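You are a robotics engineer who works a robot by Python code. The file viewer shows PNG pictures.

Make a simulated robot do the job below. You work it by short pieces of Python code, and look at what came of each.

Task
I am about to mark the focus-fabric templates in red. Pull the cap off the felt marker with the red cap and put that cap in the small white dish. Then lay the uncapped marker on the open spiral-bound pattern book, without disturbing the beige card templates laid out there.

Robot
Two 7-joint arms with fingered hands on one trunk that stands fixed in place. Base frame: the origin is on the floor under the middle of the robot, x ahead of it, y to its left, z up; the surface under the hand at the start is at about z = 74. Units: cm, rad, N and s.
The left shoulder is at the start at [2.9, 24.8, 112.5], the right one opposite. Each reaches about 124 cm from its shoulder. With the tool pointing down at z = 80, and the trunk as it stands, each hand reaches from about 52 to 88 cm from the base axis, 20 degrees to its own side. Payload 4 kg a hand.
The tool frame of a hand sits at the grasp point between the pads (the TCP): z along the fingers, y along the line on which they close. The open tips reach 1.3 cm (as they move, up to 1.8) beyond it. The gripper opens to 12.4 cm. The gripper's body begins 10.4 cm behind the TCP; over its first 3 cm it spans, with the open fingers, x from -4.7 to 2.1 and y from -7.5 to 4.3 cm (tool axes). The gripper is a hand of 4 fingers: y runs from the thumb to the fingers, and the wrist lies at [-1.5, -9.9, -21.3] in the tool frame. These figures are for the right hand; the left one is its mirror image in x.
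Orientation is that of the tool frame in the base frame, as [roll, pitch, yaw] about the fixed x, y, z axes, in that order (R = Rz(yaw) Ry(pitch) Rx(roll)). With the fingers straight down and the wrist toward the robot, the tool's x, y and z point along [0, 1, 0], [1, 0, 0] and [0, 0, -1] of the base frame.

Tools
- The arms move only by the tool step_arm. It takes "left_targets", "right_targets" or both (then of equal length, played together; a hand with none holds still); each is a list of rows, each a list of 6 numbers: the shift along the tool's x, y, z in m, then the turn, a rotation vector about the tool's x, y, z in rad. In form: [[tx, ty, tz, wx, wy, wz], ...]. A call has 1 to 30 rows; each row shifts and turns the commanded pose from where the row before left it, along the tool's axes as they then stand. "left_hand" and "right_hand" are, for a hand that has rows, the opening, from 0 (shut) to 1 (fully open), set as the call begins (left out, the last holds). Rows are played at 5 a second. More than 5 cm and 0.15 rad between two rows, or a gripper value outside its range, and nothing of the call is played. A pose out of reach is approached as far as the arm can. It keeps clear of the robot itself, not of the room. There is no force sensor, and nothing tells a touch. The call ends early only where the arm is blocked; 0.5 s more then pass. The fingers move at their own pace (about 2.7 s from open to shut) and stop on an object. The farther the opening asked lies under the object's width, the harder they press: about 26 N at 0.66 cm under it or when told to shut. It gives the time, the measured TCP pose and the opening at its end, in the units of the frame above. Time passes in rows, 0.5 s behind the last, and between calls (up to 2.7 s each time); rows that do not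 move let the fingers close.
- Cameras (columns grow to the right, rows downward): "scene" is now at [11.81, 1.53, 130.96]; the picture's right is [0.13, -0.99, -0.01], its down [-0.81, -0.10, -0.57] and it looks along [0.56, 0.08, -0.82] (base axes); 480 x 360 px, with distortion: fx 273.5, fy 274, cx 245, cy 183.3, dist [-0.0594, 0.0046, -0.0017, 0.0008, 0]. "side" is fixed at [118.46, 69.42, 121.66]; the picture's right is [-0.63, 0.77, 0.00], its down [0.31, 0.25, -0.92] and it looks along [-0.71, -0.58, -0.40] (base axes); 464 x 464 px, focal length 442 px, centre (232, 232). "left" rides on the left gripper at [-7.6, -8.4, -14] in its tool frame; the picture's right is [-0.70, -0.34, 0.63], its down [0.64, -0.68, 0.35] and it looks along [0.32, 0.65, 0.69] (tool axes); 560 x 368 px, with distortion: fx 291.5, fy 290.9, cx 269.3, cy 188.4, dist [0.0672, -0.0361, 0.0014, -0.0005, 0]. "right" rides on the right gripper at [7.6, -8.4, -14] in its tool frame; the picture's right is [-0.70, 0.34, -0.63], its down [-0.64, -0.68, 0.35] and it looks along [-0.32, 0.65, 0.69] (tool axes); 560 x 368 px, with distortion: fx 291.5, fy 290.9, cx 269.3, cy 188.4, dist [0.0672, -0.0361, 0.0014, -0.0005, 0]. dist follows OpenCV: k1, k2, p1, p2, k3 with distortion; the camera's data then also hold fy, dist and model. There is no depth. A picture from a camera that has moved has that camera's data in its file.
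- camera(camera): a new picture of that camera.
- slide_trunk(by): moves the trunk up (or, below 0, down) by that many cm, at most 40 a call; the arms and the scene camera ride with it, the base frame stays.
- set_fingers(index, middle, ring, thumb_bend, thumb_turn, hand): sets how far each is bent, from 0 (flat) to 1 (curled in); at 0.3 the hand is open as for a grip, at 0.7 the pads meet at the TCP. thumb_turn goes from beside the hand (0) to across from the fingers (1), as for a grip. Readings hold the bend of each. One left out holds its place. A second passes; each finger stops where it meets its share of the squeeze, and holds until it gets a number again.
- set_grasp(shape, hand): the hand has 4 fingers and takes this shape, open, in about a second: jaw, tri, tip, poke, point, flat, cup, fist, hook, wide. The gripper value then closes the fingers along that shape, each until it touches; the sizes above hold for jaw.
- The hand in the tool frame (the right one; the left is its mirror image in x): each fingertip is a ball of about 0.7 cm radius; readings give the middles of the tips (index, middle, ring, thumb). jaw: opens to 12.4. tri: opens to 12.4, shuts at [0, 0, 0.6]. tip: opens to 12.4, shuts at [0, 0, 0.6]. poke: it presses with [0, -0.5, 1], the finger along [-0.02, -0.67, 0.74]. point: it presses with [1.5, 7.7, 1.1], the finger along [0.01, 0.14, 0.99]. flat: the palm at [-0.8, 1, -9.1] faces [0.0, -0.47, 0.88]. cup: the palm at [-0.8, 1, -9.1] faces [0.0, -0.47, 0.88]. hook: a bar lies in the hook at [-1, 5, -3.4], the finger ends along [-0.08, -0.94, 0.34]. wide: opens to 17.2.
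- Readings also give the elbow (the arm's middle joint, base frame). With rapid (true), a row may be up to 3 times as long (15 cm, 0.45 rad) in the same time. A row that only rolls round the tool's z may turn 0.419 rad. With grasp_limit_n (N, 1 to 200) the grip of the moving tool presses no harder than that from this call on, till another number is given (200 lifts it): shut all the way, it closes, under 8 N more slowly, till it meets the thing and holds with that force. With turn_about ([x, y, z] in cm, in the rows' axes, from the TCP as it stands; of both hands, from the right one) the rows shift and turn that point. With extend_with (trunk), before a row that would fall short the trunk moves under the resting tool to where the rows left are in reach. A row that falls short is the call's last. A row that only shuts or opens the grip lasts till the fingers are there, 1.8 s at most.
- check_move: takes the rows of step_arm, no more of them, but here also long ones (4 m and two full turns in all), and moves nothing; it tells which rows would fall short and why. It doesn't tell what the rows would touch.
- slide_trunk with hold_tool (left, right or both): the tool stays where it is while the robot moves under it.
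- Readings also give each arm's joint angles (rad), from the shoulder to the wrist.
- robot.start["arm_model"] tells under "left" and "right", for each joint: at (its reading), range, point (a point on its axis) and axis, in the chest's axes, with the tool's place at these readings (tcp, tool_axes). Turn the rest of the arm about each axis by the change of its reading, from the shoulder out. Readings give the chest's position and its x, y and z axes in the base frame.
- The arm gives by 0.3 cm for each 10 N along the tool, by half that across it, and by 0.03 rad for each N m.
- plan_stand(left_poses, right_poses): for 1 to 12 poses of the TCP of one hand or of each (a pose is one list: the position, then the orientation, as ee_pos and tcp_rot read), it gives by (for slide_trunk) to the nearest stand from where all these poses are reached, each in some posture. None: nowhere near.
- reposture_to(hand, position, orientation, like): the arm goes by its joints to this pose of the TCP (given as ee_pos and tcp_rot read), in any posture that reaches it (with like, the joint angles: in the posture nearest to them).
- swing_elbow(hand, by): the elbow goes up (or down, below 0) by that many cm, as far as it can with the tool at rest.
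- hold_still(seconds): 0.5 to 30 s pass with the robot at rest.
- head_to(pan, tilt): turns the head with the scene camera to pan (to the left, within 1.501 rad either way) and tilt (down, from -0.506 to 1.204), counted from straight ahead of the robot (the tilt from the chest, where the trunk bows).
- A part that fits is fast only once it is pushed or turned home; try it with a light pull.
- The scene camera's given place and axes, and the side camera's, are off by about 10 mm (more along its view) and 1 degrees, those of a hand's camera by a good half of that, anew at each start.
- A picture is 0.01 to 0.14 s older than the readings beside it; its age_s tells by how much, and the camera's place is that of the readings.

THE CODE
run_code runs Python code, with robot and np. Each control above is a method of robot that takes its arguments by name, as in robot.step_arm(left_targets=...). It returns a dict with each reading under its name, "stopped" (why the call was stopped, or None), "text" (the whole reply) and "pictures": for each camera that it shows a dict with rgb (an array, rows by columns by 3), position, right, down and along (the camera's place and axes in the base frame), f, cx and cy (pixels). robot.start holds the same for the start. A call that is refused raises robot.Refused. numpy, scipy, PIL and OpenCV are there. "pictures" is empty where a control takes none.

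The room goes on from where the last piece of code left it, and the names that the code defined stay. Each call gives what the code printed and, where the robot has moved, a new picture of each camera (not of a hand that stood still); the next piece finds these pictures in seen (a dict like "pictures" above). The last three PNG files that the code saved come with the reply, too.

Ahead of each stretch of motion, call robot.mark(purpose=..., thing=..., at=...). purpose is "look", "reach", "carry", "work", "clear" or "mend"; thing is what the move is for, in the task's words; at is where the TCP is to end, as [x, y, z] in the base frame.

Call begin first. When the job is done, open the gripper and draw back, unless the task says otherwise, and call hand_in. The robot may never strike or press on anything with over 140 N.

Request:
begin()

```text
The code runs in /workdir/runs/start0.
clock: 0.0
left_ee_pos: [64.37, 55.96, 95.47]
left_tcp_rot: [-3.139, 0.002, 1.571]
left_finger_gap: 12.39
left_shape: jaw
left_bend: [0.3, 0.3, 0.3, 0.3, 0.98]
left_fingertips: [[-0.84, 6.87, 0.49], [0.95, 6.87, 0.52], [2.63, 6.99, -0.01], [0.0, -6.89, 0.11]]
left_joint angles: [0.492, 1.054, 0.052, 1.99, 1.023, -1.583, 0.335]
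left_elbow: [15.87, 69.95, 90.33]
right_ee_pos: [63.29, 1.67, 90.59]
right_tcp_rot: [-3.139, 0.001, 1.571]
right_finger_gap: 12.37
right_shape: jaw
right_bend: [0.3, 0.3, 0.3, 0.3, 0.98]
right_fingertips: [[0.77, 6.96, 0.5], [-0.94, 6.97, 0.58], [-2.62, 7.04, 0.03], [0.04, -6.95, 0.09]]
right_joint angles: [1.196, 0.428, -1.075, 2.11, 0.641, -1.894, 1.251]
right_elbow: [47.24, -43.49, 92.17]
trunk travel left (down, up): [-28.5, 19.3]
chest position: [-0.54, 0.29, 112.6]
chest axes: [[0.9955, -0.0003, -0.0949], [0.0, 1.0, -0.003], [0.0949, 0.003, 0.9955]]
head pan, tilt: [0.131, 0.869]
at 0 s; pictures: scene, right, left, side
```

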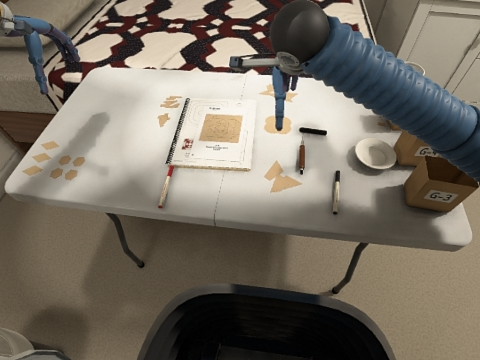

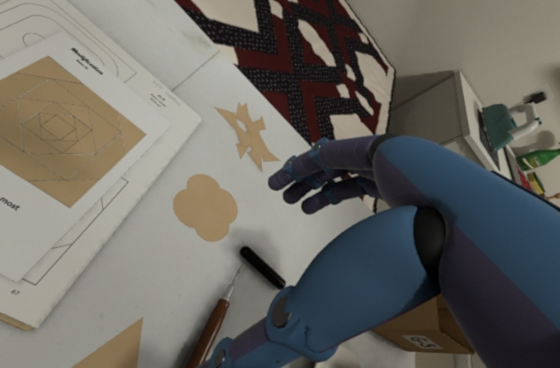

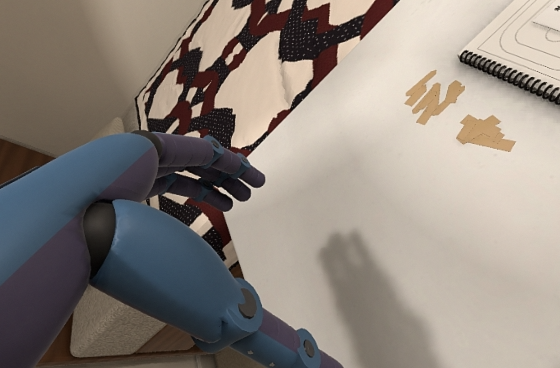

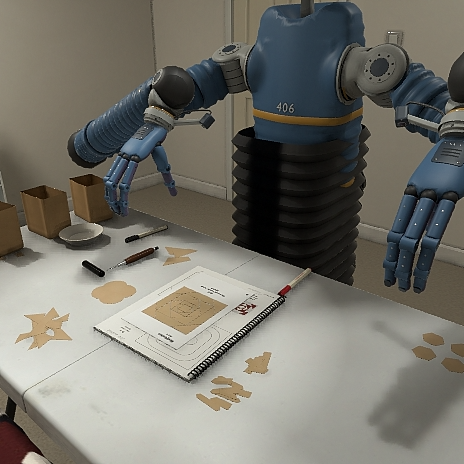

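```python
import numpy as np, cv2, json
from PIL import Image
S=robot.start
print(S.keys())
for k,v in S['pictures'].items():
    print(k,{a:(b if a!='rgb' else b.shape) for a,b in v.items()})
print(S['arm_model'])
def crop(p,box,s,name):
    im=Image.fromarray(p['rgb'] if isinstance(p,dict) else p).crop(box)
    im=im.resize((im.width*s,im.height*s),Image.BICUBIC); im.save(name)
crop(S['pictures']['scene'],(130,80,290,230),6,'a.png')
crop(S['pictures']['side'],(200,240,340,350),7,'b.png')
crop(S['pictures']['scene'],(250,90,480,240),5,'c.png')
```

```text
dict_keys(['stopped', 'text', 'clock', 'left_ee_pos', 'left_tcp_rot', 'left_finger_gap', 'left_shape', 'left_bend', 'left_fingertips', 'left_joint angles', 'left_elbow', 'right_ee_pos', 'right_tcp_rot', 'right_finger_gap', 'right_shape', 'right_bend', 'right_fingertips', 'right_joint angles', 'right_elbow', 'trunk travel left (down, up)', 'chest position', 'chest axes', 'head pan, tilt', 'pictures', 'arm_model'])
scene {'position': array([ 11.81,   1.53, 130.96]), 'right': array([ 0.1306, -0.9914, -0.0095]), 'down': array([-0.815 , -0.1019, -0.5705]), 'along': array([ 0.5646,  0.0822, -0.8213]), 'f': 273.5, 'cx': 245.0, 'cy': 183.3, 'fy': 274.0, 'dist': array([-0.0594,  0.0046, -0.0017,  0.0008,  0.    ]), 'model': 'radial', 'age_s': 0.02, 'rgb': (360, 480, 3)}
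right {'position': array([ 54.87,   9.46, 104.47]), 'right': array([ 0.3371, -0.6974,  0.6326]), 'down': array([-0.6824, -0.6439, -0.3462]), 'along': array([ 0.6487, -0.315 , -0.6929]), 'f': 291.5, 'cx': 269.3, 'cy': 188.4, 'fy': 290.9, 'dist': array([ 0.0672, -0.0361,  0.0014, -0.0005,  0.    ]), 'model': 'radial', 'age_s': 0.027, 'rgb': (368, 560, 3)}
left {'position': array([ 55.94,  48.35, 109.4 ]), 'right': array([-0.3379, -0.6959, -0.6337]), 'down': array([-0.6814,  0.6453, -0.3452]), 'along': array([ 0.6492,  0.3152, -0.6922]), 'f': 291.5, 'cx': 269.3, 'cy': 188.4, 'fy': 290.9, 'dist': array([ 0.0672, -0.0361,  0.0014, -0.0005,  0.    ]), 'model': 'radial', 'age_s': 0.034, 'rgb': (368, 560, 3)}
side {'position': array([118.46,  69.42, 121.66]), 'right': array([-0.6345,  0.773 ,  0.    ]), 'down': array([ 0.3096,  0.2541, -0.9163]), 'along': array([-0.7083, -0.5814, -0.4005]), 'f': 441.9, 'cx': 232.0, 'cy': 232.0, 'age_s': 0.11, 'rgb': (464, 464, 3)}
{'left': {'at': [0.49166, 1.05383, 0.05288, 1.99002, 1.02346, -1.58354, 0.33545], 'range': [[-1.15192, 2.96706], [-0.40143, 2.56563], [-2.56563, 2.56563], [0.03491, 2.51327], [-2.86234, 2.86234], [-2.00713, 2.00713], [-3.00197, 3.00197]], 'point': [[3.48, 15.94, 0.22], [3.48, 24.47, 0.24], [7.14, 38.05, -6.5], [18.83, 69.83, -20.34], [31.44, 67.68, -11.08], [53.84, 56.86, 10.04], [57.57, 56.88, 5.99]], 'axis': [[0.0003, -1.0, -0.003], [0.8794, -0.0012, 0.476], [-0.2351, -0.8706, 0.4321], [0.4599, -0.4913, -0.7397], [-0.6865, 0.3316, -0.6471], [-0.2416, -0.9434, -0.2272], [-0.677, -0.0038, 0.7359]], 'slides': [False, False, False, False, False, False, False], 'tcp': [65.79, 55.46, -10.22], 'tool_axes': [[-0.0007, 1.0, 0.0046], [0.9952, 0.0002, 0.0978], [0.0978, 0.0046, -0.9952]]}, 'right': {'at': [1.19642, 0.42813, -1.07495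, 2.11045, 0.63984, -1.89351, 1.2521], 'range': [[-1.15192, 2.96706], [-0.40143, 2.56563], [-2.56563, 2.56563], [0.03491, 2.51327], [-2.86234, 2.86234], [-2.00713, 2.00713], [-3.00197, 3.00197]], 'point': [[3.49, -16.61, 0.12], [3.49, -25.14, 0.09], [16.73, -31.6, -5.06], [49.48, -43.75, -15.93], [53.15, -29.75, -9.63], [53.27, -0.42, 4.7], [56.99, -0.4, 0.65]], 'axis': [[0.0003, -1.0, -0.003], [-0.3616, 0.0027, -0.9323], [0.8483, -0.414, -0.3302], [0.134, -0.4355, 0.8902], [0.0036, 0.8985, 0.439], [0.6991, -0.3161, 0.6414], [0.677, 0.0039, -0.736]], 'slides': [False, False, False, False, False, False, False], 'tcp': [65.21, 1.19, -15.55], 'tool_axes': [[-0.0004, 1.0, 0.0049], [0.9952, 0.0, 0.0977], [0.0977, 0.0049, -0.9952]]}}
at 0 s; pictures: a.png, b.png, c.png
```

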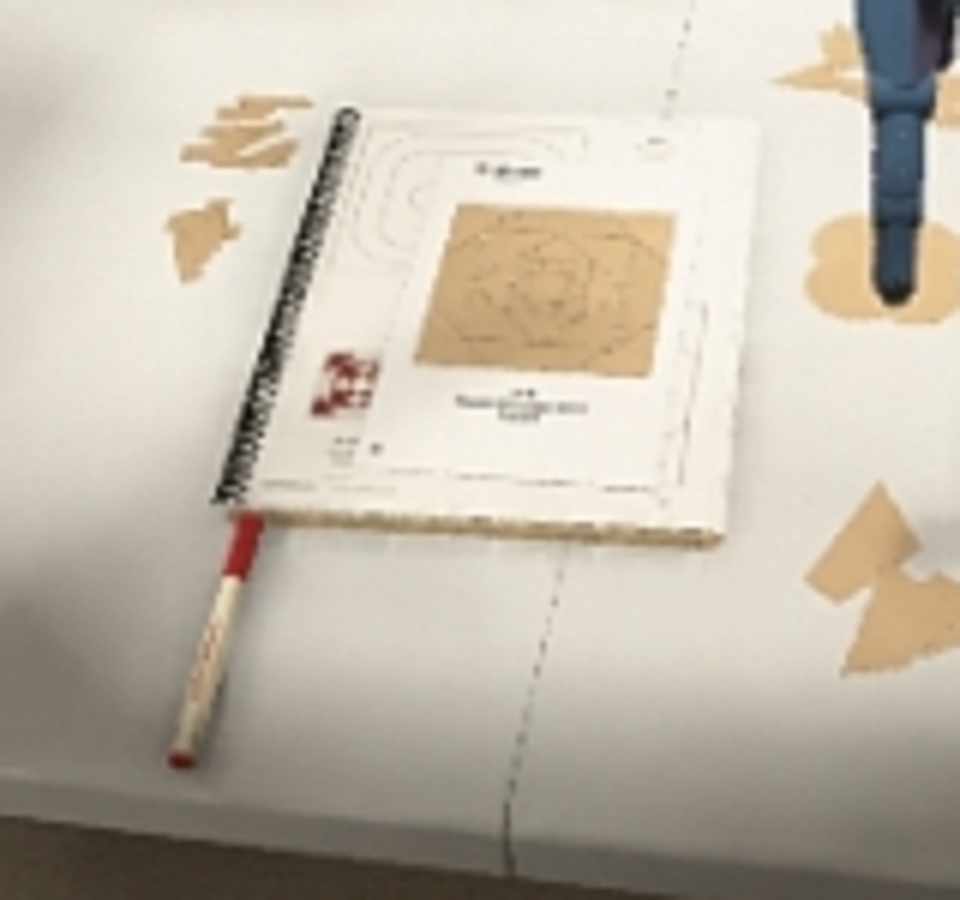

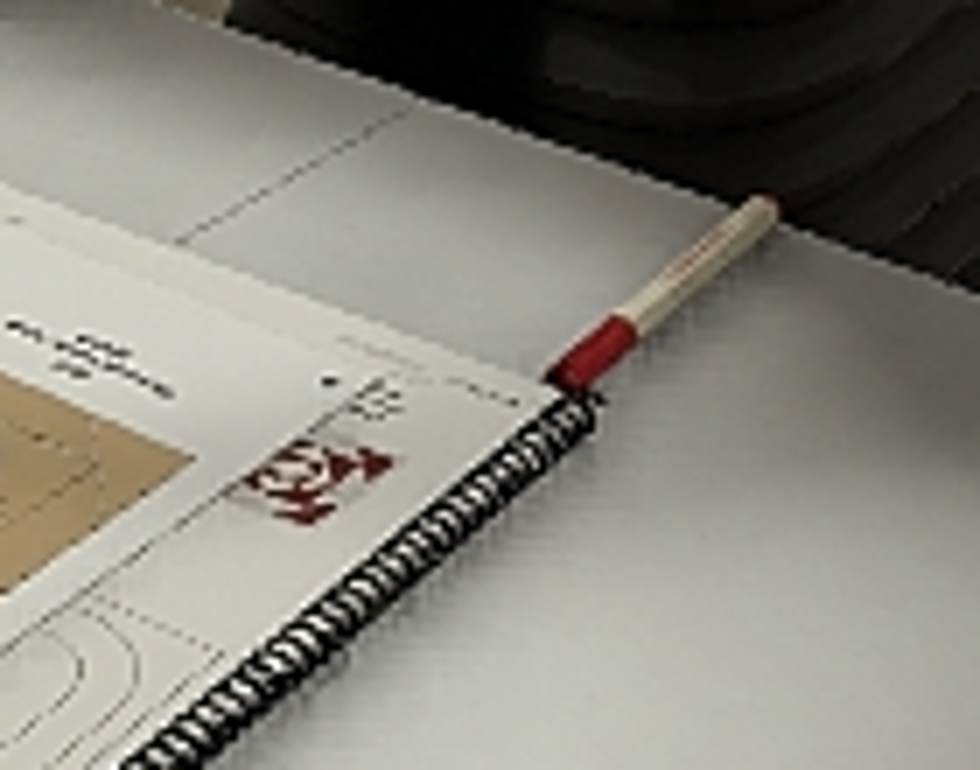

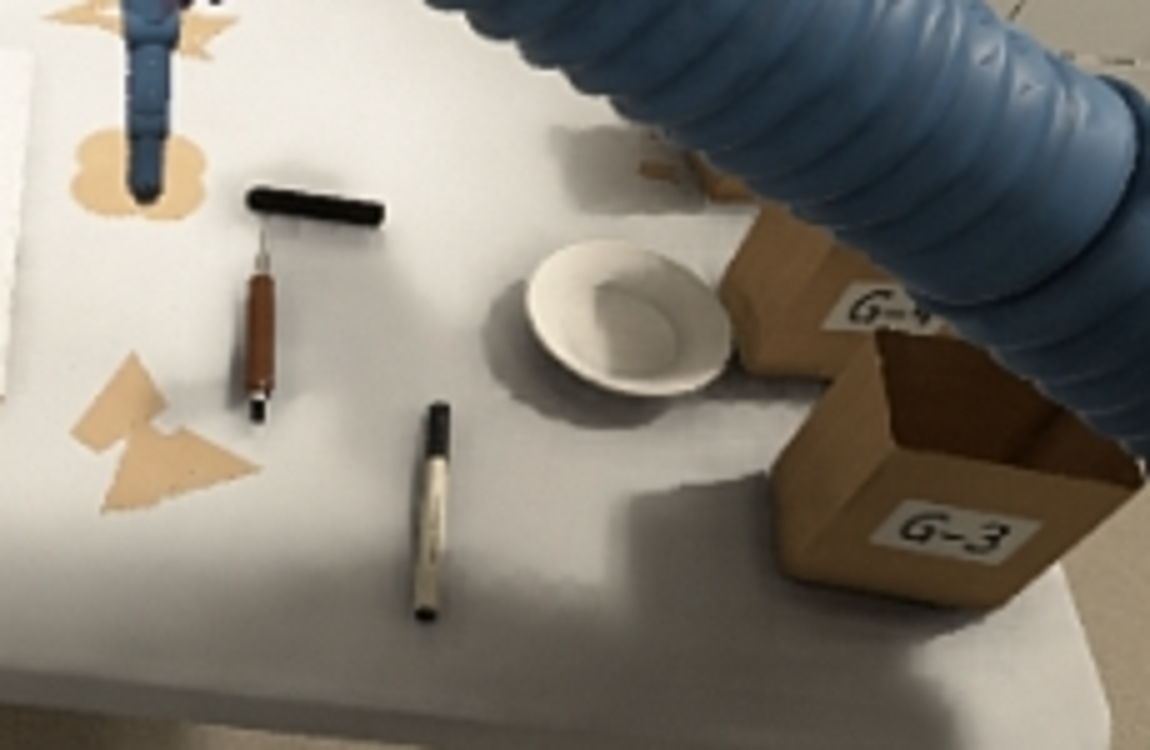

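```python
from scipy.spatial.transform import Rotation as Rot
def ray(p,u,v):
    K=np.array([[p['f'],0,p['cx']],[0,p.get('fy',p['f']),p['cy']],[0,0,1]])
    d=p.get('dist',np.zeros(5))
    x,y=cv2.undistortPoints(np.array([[[u,v]]],float),K,np.array(d,float))[0,0]
    r=x*p['right']+y*p['down']+p['along']
    return np.array(p['position'],float),r/np.linalg.norm(r)
def onz(p,u,v,z):
    o,r=ray(p,u,v); return o+r*(z-o[2])/r[2]
def tri(*obs):
    A=np.zeros((3,3));b=np.zeros(3);rs=[]
    for p,u,v in obs:
        o,r=ray(p,u,v);M=np.eye(3)-np.outer(r,r);A+=M;b+=M@o;rs.append((o,M))
    X=np.linalg.solve(A,b)
    return X,[round(float(np.linalg.norm(M@(X-o))),2) for o,M in rs]
def proj(p,X):
    X=np.atleast_2d(np.array(X,float))-p['position']
    c=np.stack([X@p['right'],X@p['down'],X@p['along']],1)
    K=np.array([[p['f'],0,p['cx']],[0,p.get('fy',p['f']),p['cy']],[0,0,1]])
    uv,_=cv2.projectPoints(c,np.zeros(3),np.zeros(3),K,np.array(p.get('dist',np.zeros(5)),float))
    return uv[:,0]
np.set_printoptions(precision=2,suppress=True)
P0=S['pictures'];sc=P0['scene'];sd=P0['side'];rc=P0['right'];lc=P0['left']
A=lambda u,v:(sc,130+u/6-.5,80+v/6-.5)
B=lambda u,v:(sd,200+u/7-.5,240+v/7-.5)
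C=lambda u,v:(sc,250+u/5-.5,90+v/5-.5)
for n,a,b in [('capend',(250,515),(565,378)),('bound',(236,575),(625,328)),('rear',(182,762),(768,207)),('tan nearleft',(416,361),(197,458)),('seam',(505,803),(410,108))]:
    print(n,tri(A(*a),B(*b)),onz(*A(*a),74.8),onz(*B(*b),74.8))
crop(sd,(0,170,200,310),6,'a.png')
crop(sd,(80,250,300,400),5,'b.png')
crop(rc,(0,0,300,368),3,'c.png')
```

```text
capend (array([53.45, 27.83, 74.69]), [0.62, 0.62]) [53.7  27.26 74.8 ] [53.28 28.45 74.8 ]
bound (array([50.12, 27.59, 74.73]), [0.73, 0.73]) [50.44 26.93 74.8 ] [49.82 28.26 74.8 ]
rear (array([40.94, 27.1 , 74.71]), [0.7, 0.7]) [41.21 26.43 74.8 ] [40.6 27.7 74.8]
tan nearleft (array([63.31, 22.44, 74.79]), [0.5, 0.5]) [63.65 22.06 74.8 ] [63.17 22.95 74.8 ]
seam (array([41.21, 13.69, 74.15]), [0.33, 0.33]) [41.07 13.29 74.8 ] [42.15 14.76 74.8 ]
at 0 s; pictures: a.png, b.png, c.png
```

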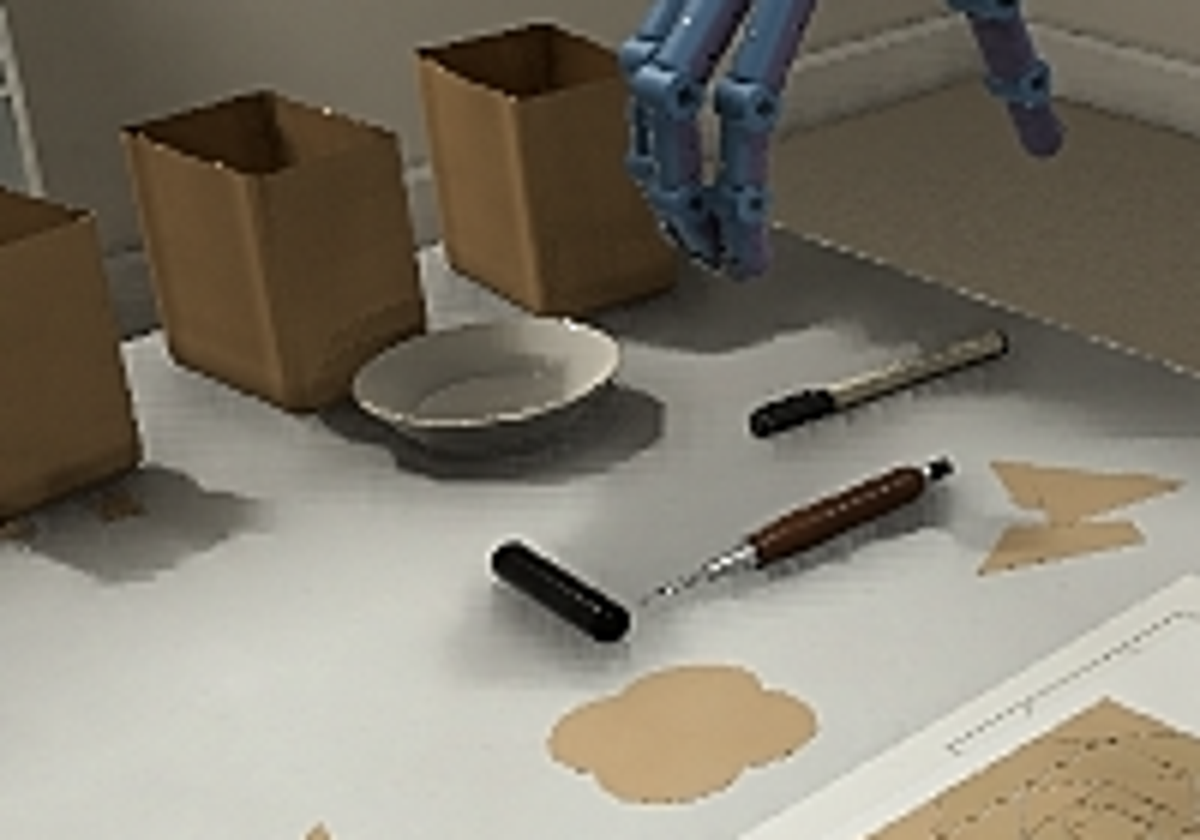

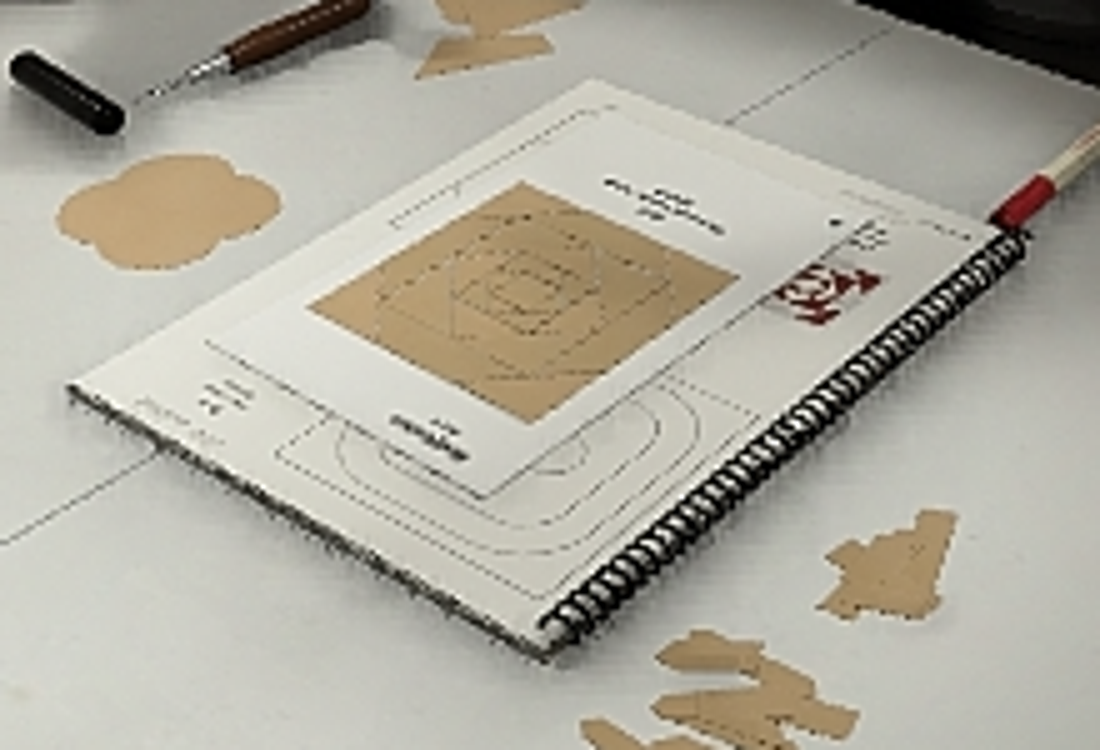

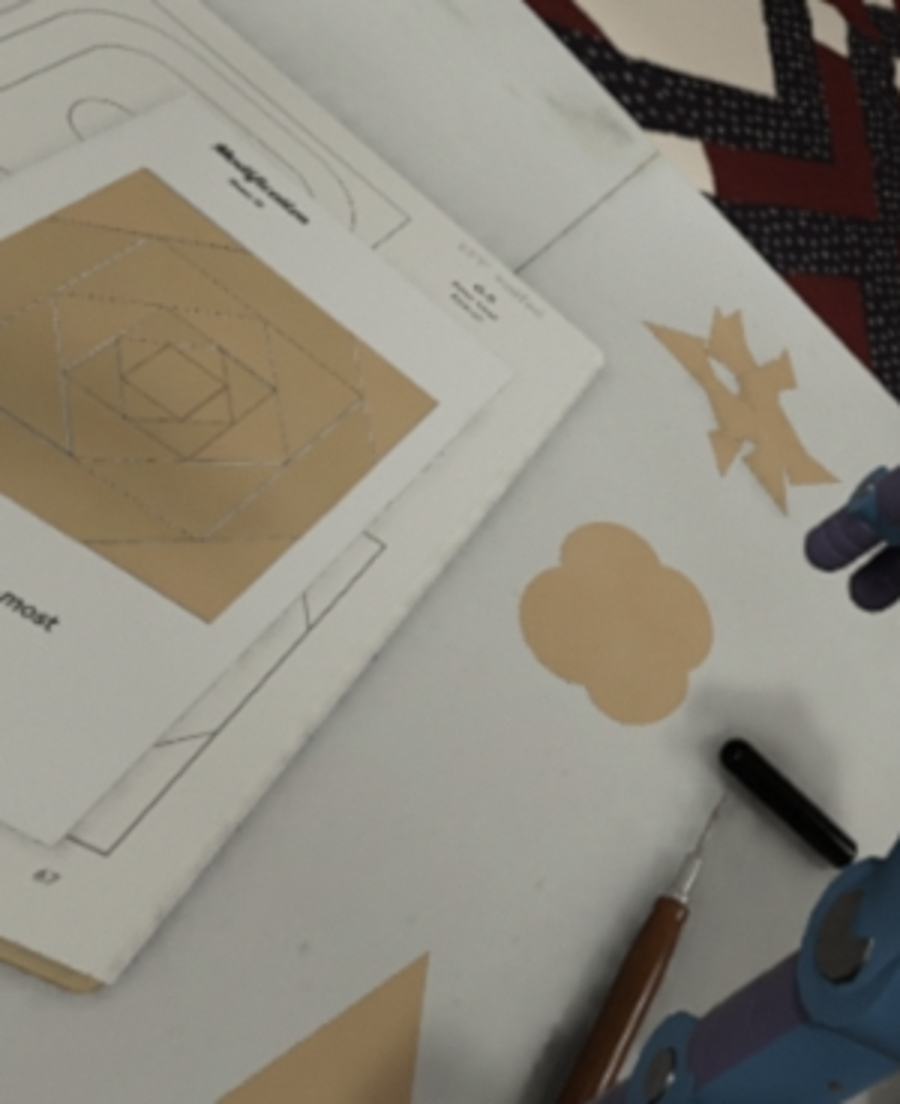

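```python
from PIL import ImageDraw
def tp(st,h):
    return np.array(st[h+'_ee_pos'],float),Rot.from_euler('xyz',st[h+'_tcp_rot']).as_matrix()
def tips(st,h):
    p,R=tp(st,h); return p+np.array(st[h+'_fingertips'])@R.T
def cropm(p,box,s,name,pts=None,rad=None,grid=True):
    im=Image.fromarray(p['rgb']).crop(box)
    im=im.resize((im.width*s,im.height*s),Image.BICUBIC)
    d=ImageDraw.Draw(im)
    if pts is not None:
        for X in np.atleast_2d(pts):
            u,v=proj(p,X)[0]; U=(u+.5-box[0])*s;V=(v+.5-box[1])*s
            d.line([U-4,V,U+4,V],fill=(0,255,0));d.line([U,V-4,U,V+4],fill=(0,255,0))
            if rad:
                r=rad*p['f']/((X-p['position'])@p['along'])*s
                d.ellipse([U-r,V-r,U+r,V+r],outline=(0,255,0))
    if name: im.save(name)
    return im
def hcat(ims,name):
    W=sum(i.width for i in ims);H=max(i.height for i in ims)
    o=Image.new('RGB',(W,H));x=0
    for i in ims:o.paste(i,(x,0));x+=i.width
    o.save(name)
T=np.vstack([tips(S,'left'),tips(S,'right')])
hcat([cropm(lc,(190,150,280,230),7,None,T[:4],.7),cropm(rc,(255,150,345,230),7,None,T[4:],.7)],'a.png')
hcat([cropm(sd,(100,170,190,230),7,None,T,.7),cropm(sd,(374,250,464,310),7,None,T,.7)],'b.png')
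cropm(lc,(390,0,560,170),6,'c.png')
print(proj(sc,T))
```

```text
[[ 69.72  52.77]
 [ 63.64  52.71]
 [ 57.09  50.37]
 [ 35.63  83.97]
 [274.03  83.67]
 [280.98  84.44]
 [288.11  82.84]
 [273.16 121.3 ]]
at 0 s; pictures: a.png, b.png, c.png
```

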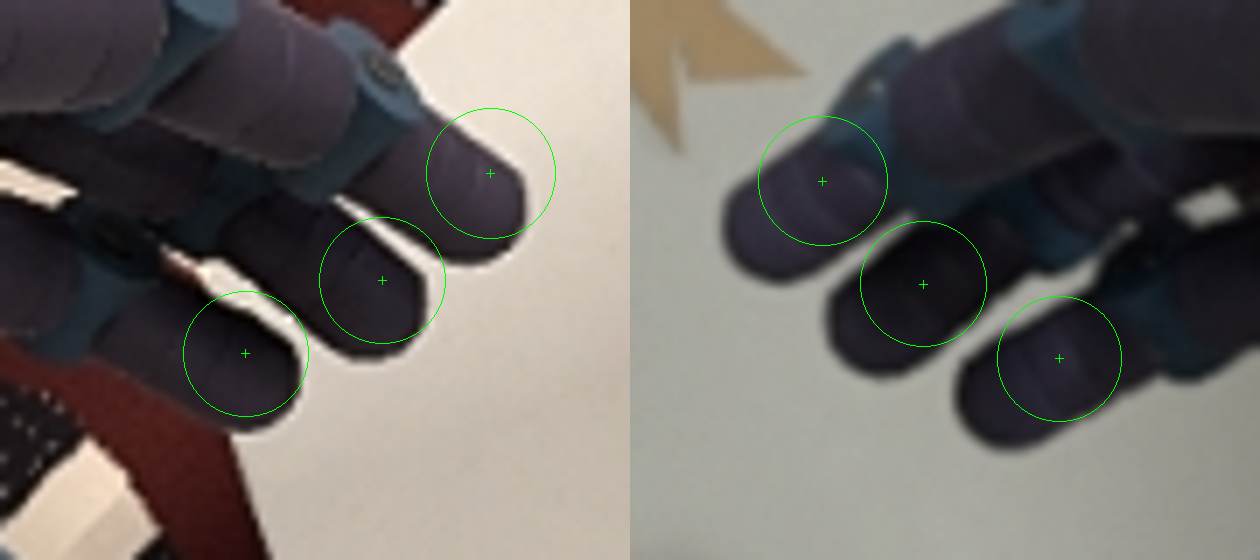

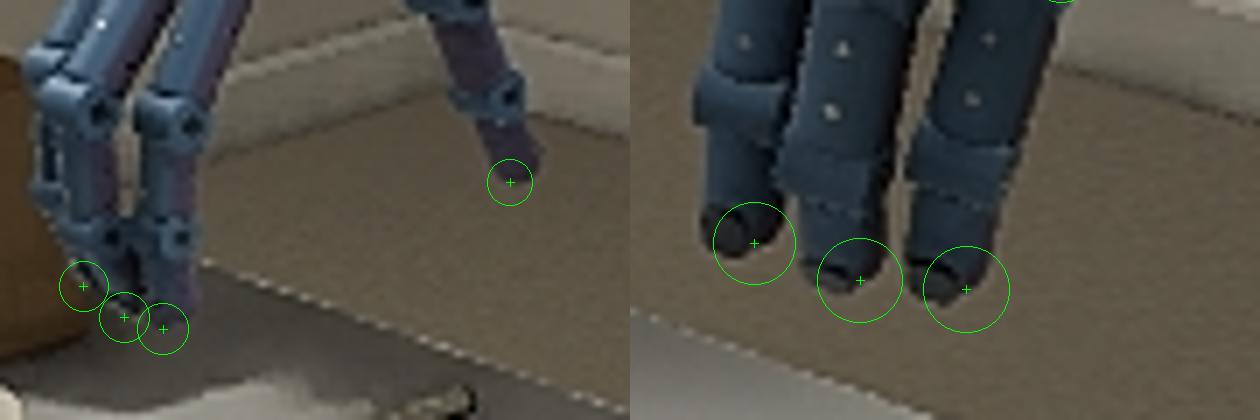

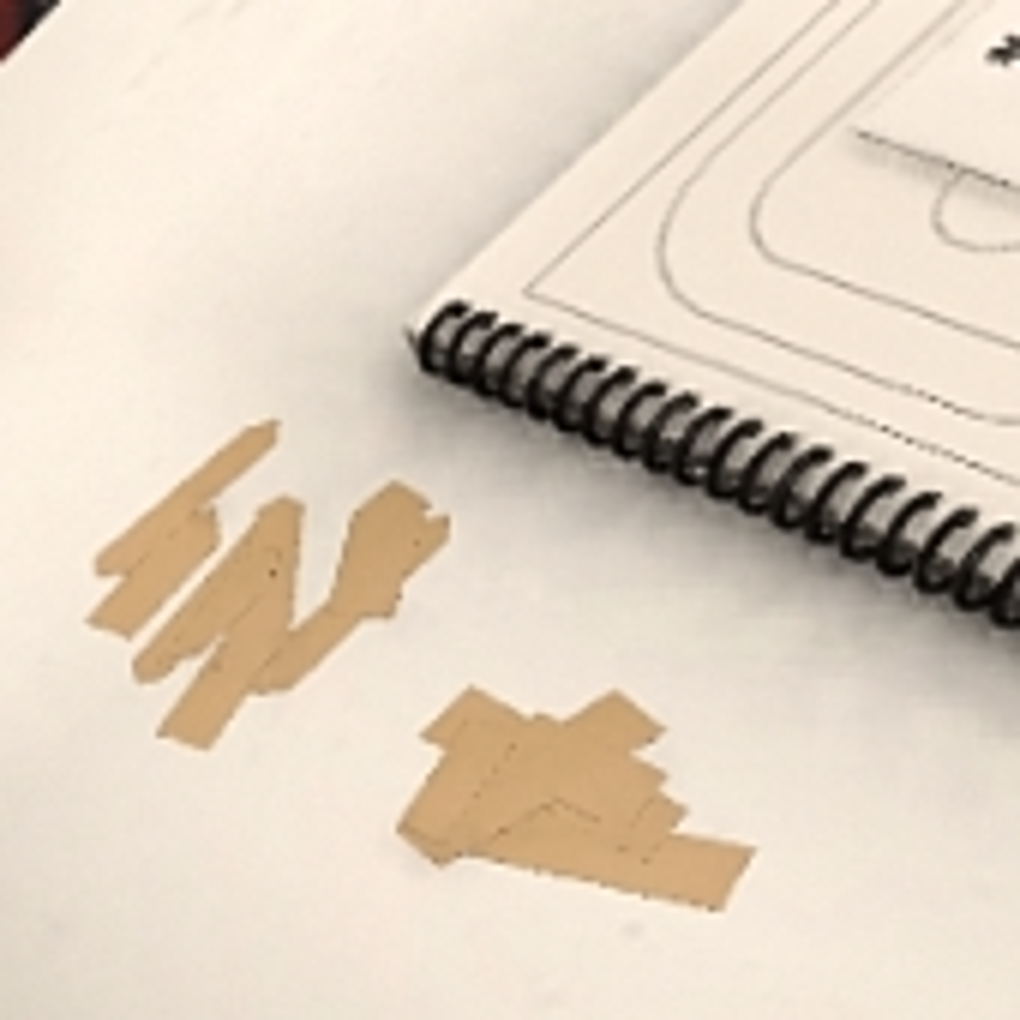

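```python
cropm(sc,(10,20,110,110),8,'a.png',T,.7)
cropm(sd,(0,290,290,420),4,'b.png')
cropm(sc,(140,70,340,200),6,'c.png')
```

```text
at 0 s; pictures: a.png, b.png, c.png
```

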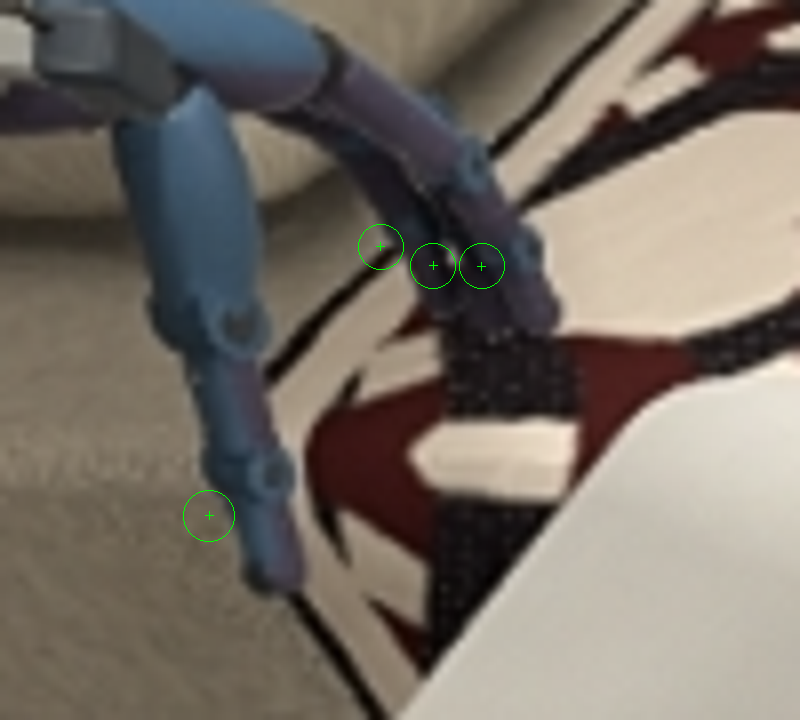

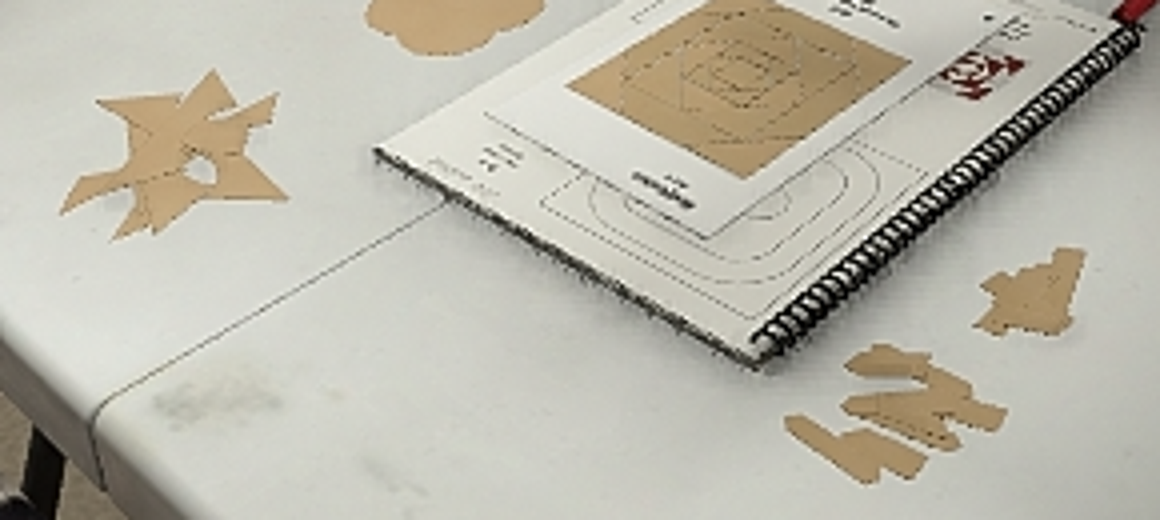

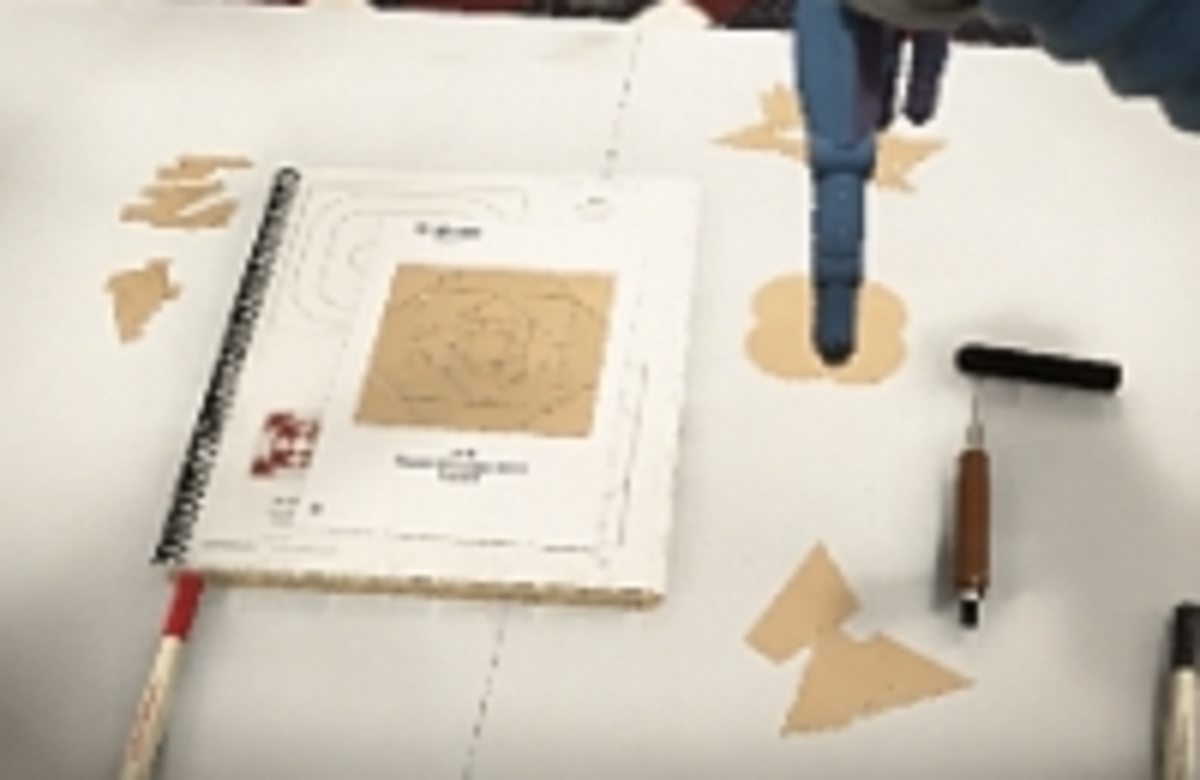

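```python
from scipy.optimize import least_squares
def mk(x0,y0,s): return lambda u,v:(x0+u/s-.5,y0+v/s-.5)
PICS={'sc0':('scene',sc),'sd0':('side',sd),'r0':('right',rc),'l0':('left',lc)}
OBS=[]  # (pic, name or xyz, u, v, sigma)
def ob(pic,name,uv,s=0.6): OBS.append((pic,name,uv[0],uv[1],s))
fA=mk(130,80,6);fC=mk(250,90,5);fD=mk(140,70,6);fB=mk(200,240,7);fa=mk(0,170,6);fb=mk(80,250,5);fe=mk(0,290,4);fr=mk(0,0,3);fl=mk(390,0,6)
f=mk(190,150,7)
for i,q in enumerate([(468,207),(371,303),(245,375)]): ob('l0',T[i],f(*q),1)
f=mk(255,150,7)
for i,q in enumerate([(148,227),(252,322),(380,393)]): ob('r0',T[4+i],f(*q),1)
f=mk(100,170,7); ob('sd0',T[7],f(516,160),.8); ob('sd0',T[4],f(172,308),.8)
f=mk(374,250,7); ob('sd0',T[1],f(210,255),1);ob('sd0',T[2],f(315,266),1);ob('sd0',T[0],f(105,222),1)
ob('sc0',T[7],fD(834,345),.6); f=mk(10,20,8); ob('sc0',T[3],f(275,567),.6); ob('sc0',T[0],f(535,312),.8)
for n,a,b,c in [('B_nl',(416,361),(740,275),None),('B_nr',(652,377),(523,180),(210,623)),('B_fr',(679,213),(308,305),(439,403)),('B_fl',(457,204),(531,426),(145,167)),('bk_fr',(762,118),(68,385),(603,355)),('bk_nr',(724,534),(590,78),(110,985))]:
    ob('sc0',n,fA(*a));ob('sd0',n,fb(*b))
    if c: ob('r0',n,fr(*c))
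ob('sc0','T_tri1',fD(821,541));ob('sd0','T_tri1',fa(976,575));ob('r0','T_tri1',fr(429,952))
ob('sc0','T_tri2',fD(974,683));ob('sd0','T_tri2',fa(990,461))
ob('sc0','T_tri3',fD(782,737));ob('sd0','T_tri3',fa(1187,484))
ob('sc0','T_star1',fD(712,141));ob('sd0','T_star1',fe(290,199));ob('r0','T_star1',fr(642,320))
ob('sc0','T_star2',fD(948,141));ob('sd0','T_star2',fe(94,102));ob('r0','T_star2',fr(842,483))
ob('sc0','T_star3',fD(914,191));ob('sd0','T_star3',fe(214,68));ob('r0','T_star3',fr(787,516))
ob('l0','T_a',fl(756,848));ob('sd0','T_a',fb(921,511));ob('sc0','T_a',fD(138,339),1)
ob('l0','T_b',fl(722,910));ob('sd0','T_b',fb(957,513));ob('sc0','T_b',fD(122,343),1)
ob('l0','T_c',fl(420,738));ob('sd0','T_c',fb(838,620),1.5)
ob('l0','T_d',fl(277,422),1);ob('sd0','T_d',fe(785,418),1);ob('sc0','T_d',fD(252,161),1)
ob('l0','frame_fl',fl(525,293));ob('sd0','frame_fl',fb(541,598))
ob('l0','sheet_fl',fl(853,130));ob('sd0','sheet_fl',fb(484,497));ob('r0','sheet_fl',fr(190,94),1)
ob('sd0','frame_fr',fb(275,455));ob('r0','frame_fr',fr(410,217))
ob('sc0','m_bound',fA(236,575),.8);ob('sd0','m_bound',fB(625,328),.8)
ob('sc0','m_rear',fA(182,760),.8);ob('sd0','m_rear',fB(768,207),.8)
ob('sc0','blk1',fD(970,358));ob('sd0','blk1',fa(608,622));ob('r0','blk1',fr(737,756))
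CAMS=['scene','side','left','right']
def corr(p,c):
    M=np.stack([p['right'],p['down'],p['along']],1)
    U,_,Vt=np.linalg.svd(M);M=U@Vt
    q=dict(p);q['position']=np.array(p['position'])+M@c[:3]
    M2=M@Rot.from_rotvec(c[3:]).as_matrix()
    q['right'],q['down'],q['along']=M2.T
    return q
CAL={c:np.zeros(6) for c in CAMS}
def bundle(verbose=True):
    global CAL,PT,ZT,ZB
    names=sorted({o[1] for o in OBS if isinstance(o[1],str)})
    X0=[]
    for n in names:
        os_=[(corr(PICS[o[0]][1],CAL[PICS[o[0]][0]]),o[2],o[3]) for o in OBS if isinstance(o[1],str) and o[1]==n]
        X0.append(tri(*os_)[0] if len(os_)>1 else onz(*os_[0],74))
    x0=np.r_[np.concatenate([CAL[c] for c in CAMS]),74,75,np.ravel(X0)]
    def res(x):
        cal={c:x[6*i:6*i+6] for i,c in enumerate(CAMS)};zt,zb=x[24:26];X=x[26:].reshape(-1,3)
        pc={k:corr(p,cal[c]) for k,(c,p) in PICS.items()}
        r=[]
        for pic,n,u,v,s in OBS:
            Y=X[names.index(n)] if isinstance(n,str) else n
            r+=list((proj(pc[pic],Y)[0]-[u,v])/s)
        for c in CAMS:
            k=1 if c in('scene','side') else .6
            r+=list(cal[c][:3]/(np.array([.7,.7,1.2])*k))+list(cal[c][3:]/(.014*k))
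        for n,Y in zip(names,X):
            if n.startswith('T_'): r.append((Y[2]-zt)/.05)
            if n.startswith('B_'): r.append((Y[2]-zb)/.05)
        r.append((zt-74)/.5)
        return np.array(r)
    s=least_squares(res,x0,loss='soft_l1',f_scale=1.5);x=s.x
    CAL={c:x[6*i:6*i+6] for i,c in enumerate(CAMS)};ZT,ZB=x[24:26];PT=dict(zip(names,x[26:].reshape(-1,3)))
    if verbose:
        r=res(x)
        for i,o in enumerate(OBS):
            if np.abs(r[2*i:2*i+2]).max()>2: print('big',o[0],o[1],r[2*i:2*i+2])
        print('rms',np.sqrt(np.mean(r**2)),'zt',ZT,'zb',ZB,'sd',np.sqrt(np.diag(np.linalg.inv(s.jac.T@s.jac)))[24:26])
        for c in CAMS: print(c,CAL[c][:3],np.degrees(CAL[c][3:]))
        for n in names: print(n,PT[n])
bundle()
```

```text
rms 0.4666080970001326 zt 74.24490700643224 zb 75.14008377187156 sd [0.12 0.11]
scene [-0.55 -1.25 -0.55] [-0.16 -0.71  0.1 ]
side [ 0.53  0.09 -0.48] [-0.35 -0.42 -0.18]
left [ 0.2  -0.23 -0.98] [0.12 0.05 0.15]
right [ 0.42 -0.42 -0.84] [ 0.06  0.03 -0.04]
B_fl [76.04 24.4  75.12]
B_fr [76.32 12.96 75.15]
B_nl [64.55 23.95 75.15]
B_nr [64.91 12.66 75.15]
T_a [70.21 36.61 74.24]
T_b [69.67 37.68 74.25]
T_c [75.9  38.11 74.24]
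T_d [84.2  34.64 74.25]
T_star1 [88.69  9.61 74.25]
T_star2 [90.48 -3.94 74.24]
T_star3 [85.55 -2.03 74.27]
T_tri1 [60.71  1.37 74.24]
T_tri2 [53.68 -5.67 74.24]
T_tri3 [50.02  2.16 74.24]
bk_fr [84.6   9.83 74.75]
bk_nr [56.42  8.02 74.79]
blk1 [72.47 -5.09 74.93]
frame_fl [81.85 30.7  75.03]
frame_fr [82.6  18.83 74.98]
m_bound [51.34 29.04 75.02]
m_rear [42.15 28.44 74.94]
sheet_fl [79.71 25.92 75.08]
at 0 s; pictures: none, as the robot has not moved
```

```python
def cp(k): return corr(PICS[k][1],CAL[PICS[k][0]])
def ortho(p,xr,yr,z,s,name=None,step=2):
    xs=np.arange(xr[1],xr[0],-1/s);ys=np.arange(yr[1],yr[0],-1/s)
    Y,X=np.meshgrid(ys,xs);W=np.stack([X.ravel(),Y.ravel(),np.full(X.size,z)],1)-p['position']
    c=np.stack([W@p['right'],W@p['down'],W@p['along']],1);x=c[:,0]/c[:,2];y=c[:,1]/c[:,2]
    k1,k2,p1,p2,k3=p.get('dist',np.zeros(5));r2=x*x+y*y;g=1+k1*r2+k2*r2*r2
    u=p['f']*(x*g+2*p1*x*y+p2*(r2+2*x*x))+p['cx'];v=p.get('fy',p['f'])*(y*g+p1*(r2+2*y*y)+2*p2*x*y)+p['cy']
    u[(r2>2)|(c[:,2]<0)]=-9
    im=Image.fromarray(cv2.remap(p['rgb'],u.reshape(X.shape).astype('f4'),v.reshape(X.shape).astype('f4'),cv2.INTER_CUBIC))
    d=ImageDraw.Draw(im)
    for a in np.arange(np.ceil(xr[0]/step)*step,xr[1],step):
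        d.text((0,(xr[1]-a)*s-5),'%g'%a,fill=(0,0,255))
        for b in np.arange(np.ceil(yr[0]/step)*step,yr[1],step):
            U,V=(yr[1]-b)*s,(xr[1]-a)*s;d.ellipse([U-1,V-1,U+1,V+1],fill=(0,120,255))
    for b in np.arange(np.ceil(yr[0]/step)*step,yr[1],step): d.text(((yr[1]-b)*s-6,0),'%g'%b,fill=(0,0,255))
    if name: im.save(name)
    return im
hcat([ortho(cp('sc0'),(38,88),(4,36),75,20),ortho(cp('sd0'),(38,88),(4,36),75,20)],'a.png')
hcat([ortho(cp('sc0'),(48,76),(-36,-10),77,22),ortho(cp('sd0'),(48,76),(-36,-10),77,22)],'b.png')
s_,d_=cp('sc0'),cp('sd0')
print('dish',tri((s_,*fC(628,318)),(d_,*fa(487,371))))
print('box3 corners',tri((s_,*fC(893,447)),(d_,*fa(640,62))),tri((s_,*fC(876,331)),(d_,*fa(523,98))), onz(s_,*fC(778,575),74.2),onz(d_,*fa(545,315),74.2),onz(d_,*fa(675,287),74.2))
print('box4',onz(d_,*fa(297,410),74.2),onz(d_,*fa(425,335),74.2),onz(s_,*fC(745,372),74.2))
```

```text
dish (array([ 64.44, -24.82,  76.43]), [0.08, 0.08])
box3 corners (array([ 50.62, -31.35,  85.19]), [0.36, 0.36]) (array([ 56.83, -31.77,  85.19]), [0.0, 0.0]) [ 50.41 -31.09  74.2 ] [ 56.36 -33.25  74.2 ] [ 50.37 -31.49  74.2 ]
box4 [ 69.32 -32.27  74.2 ] [ 61.26 -35.42  74.2 ] [ 63.29 -31.73  74.2 ]
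at 0 s; pictures: a.png, b.png
```

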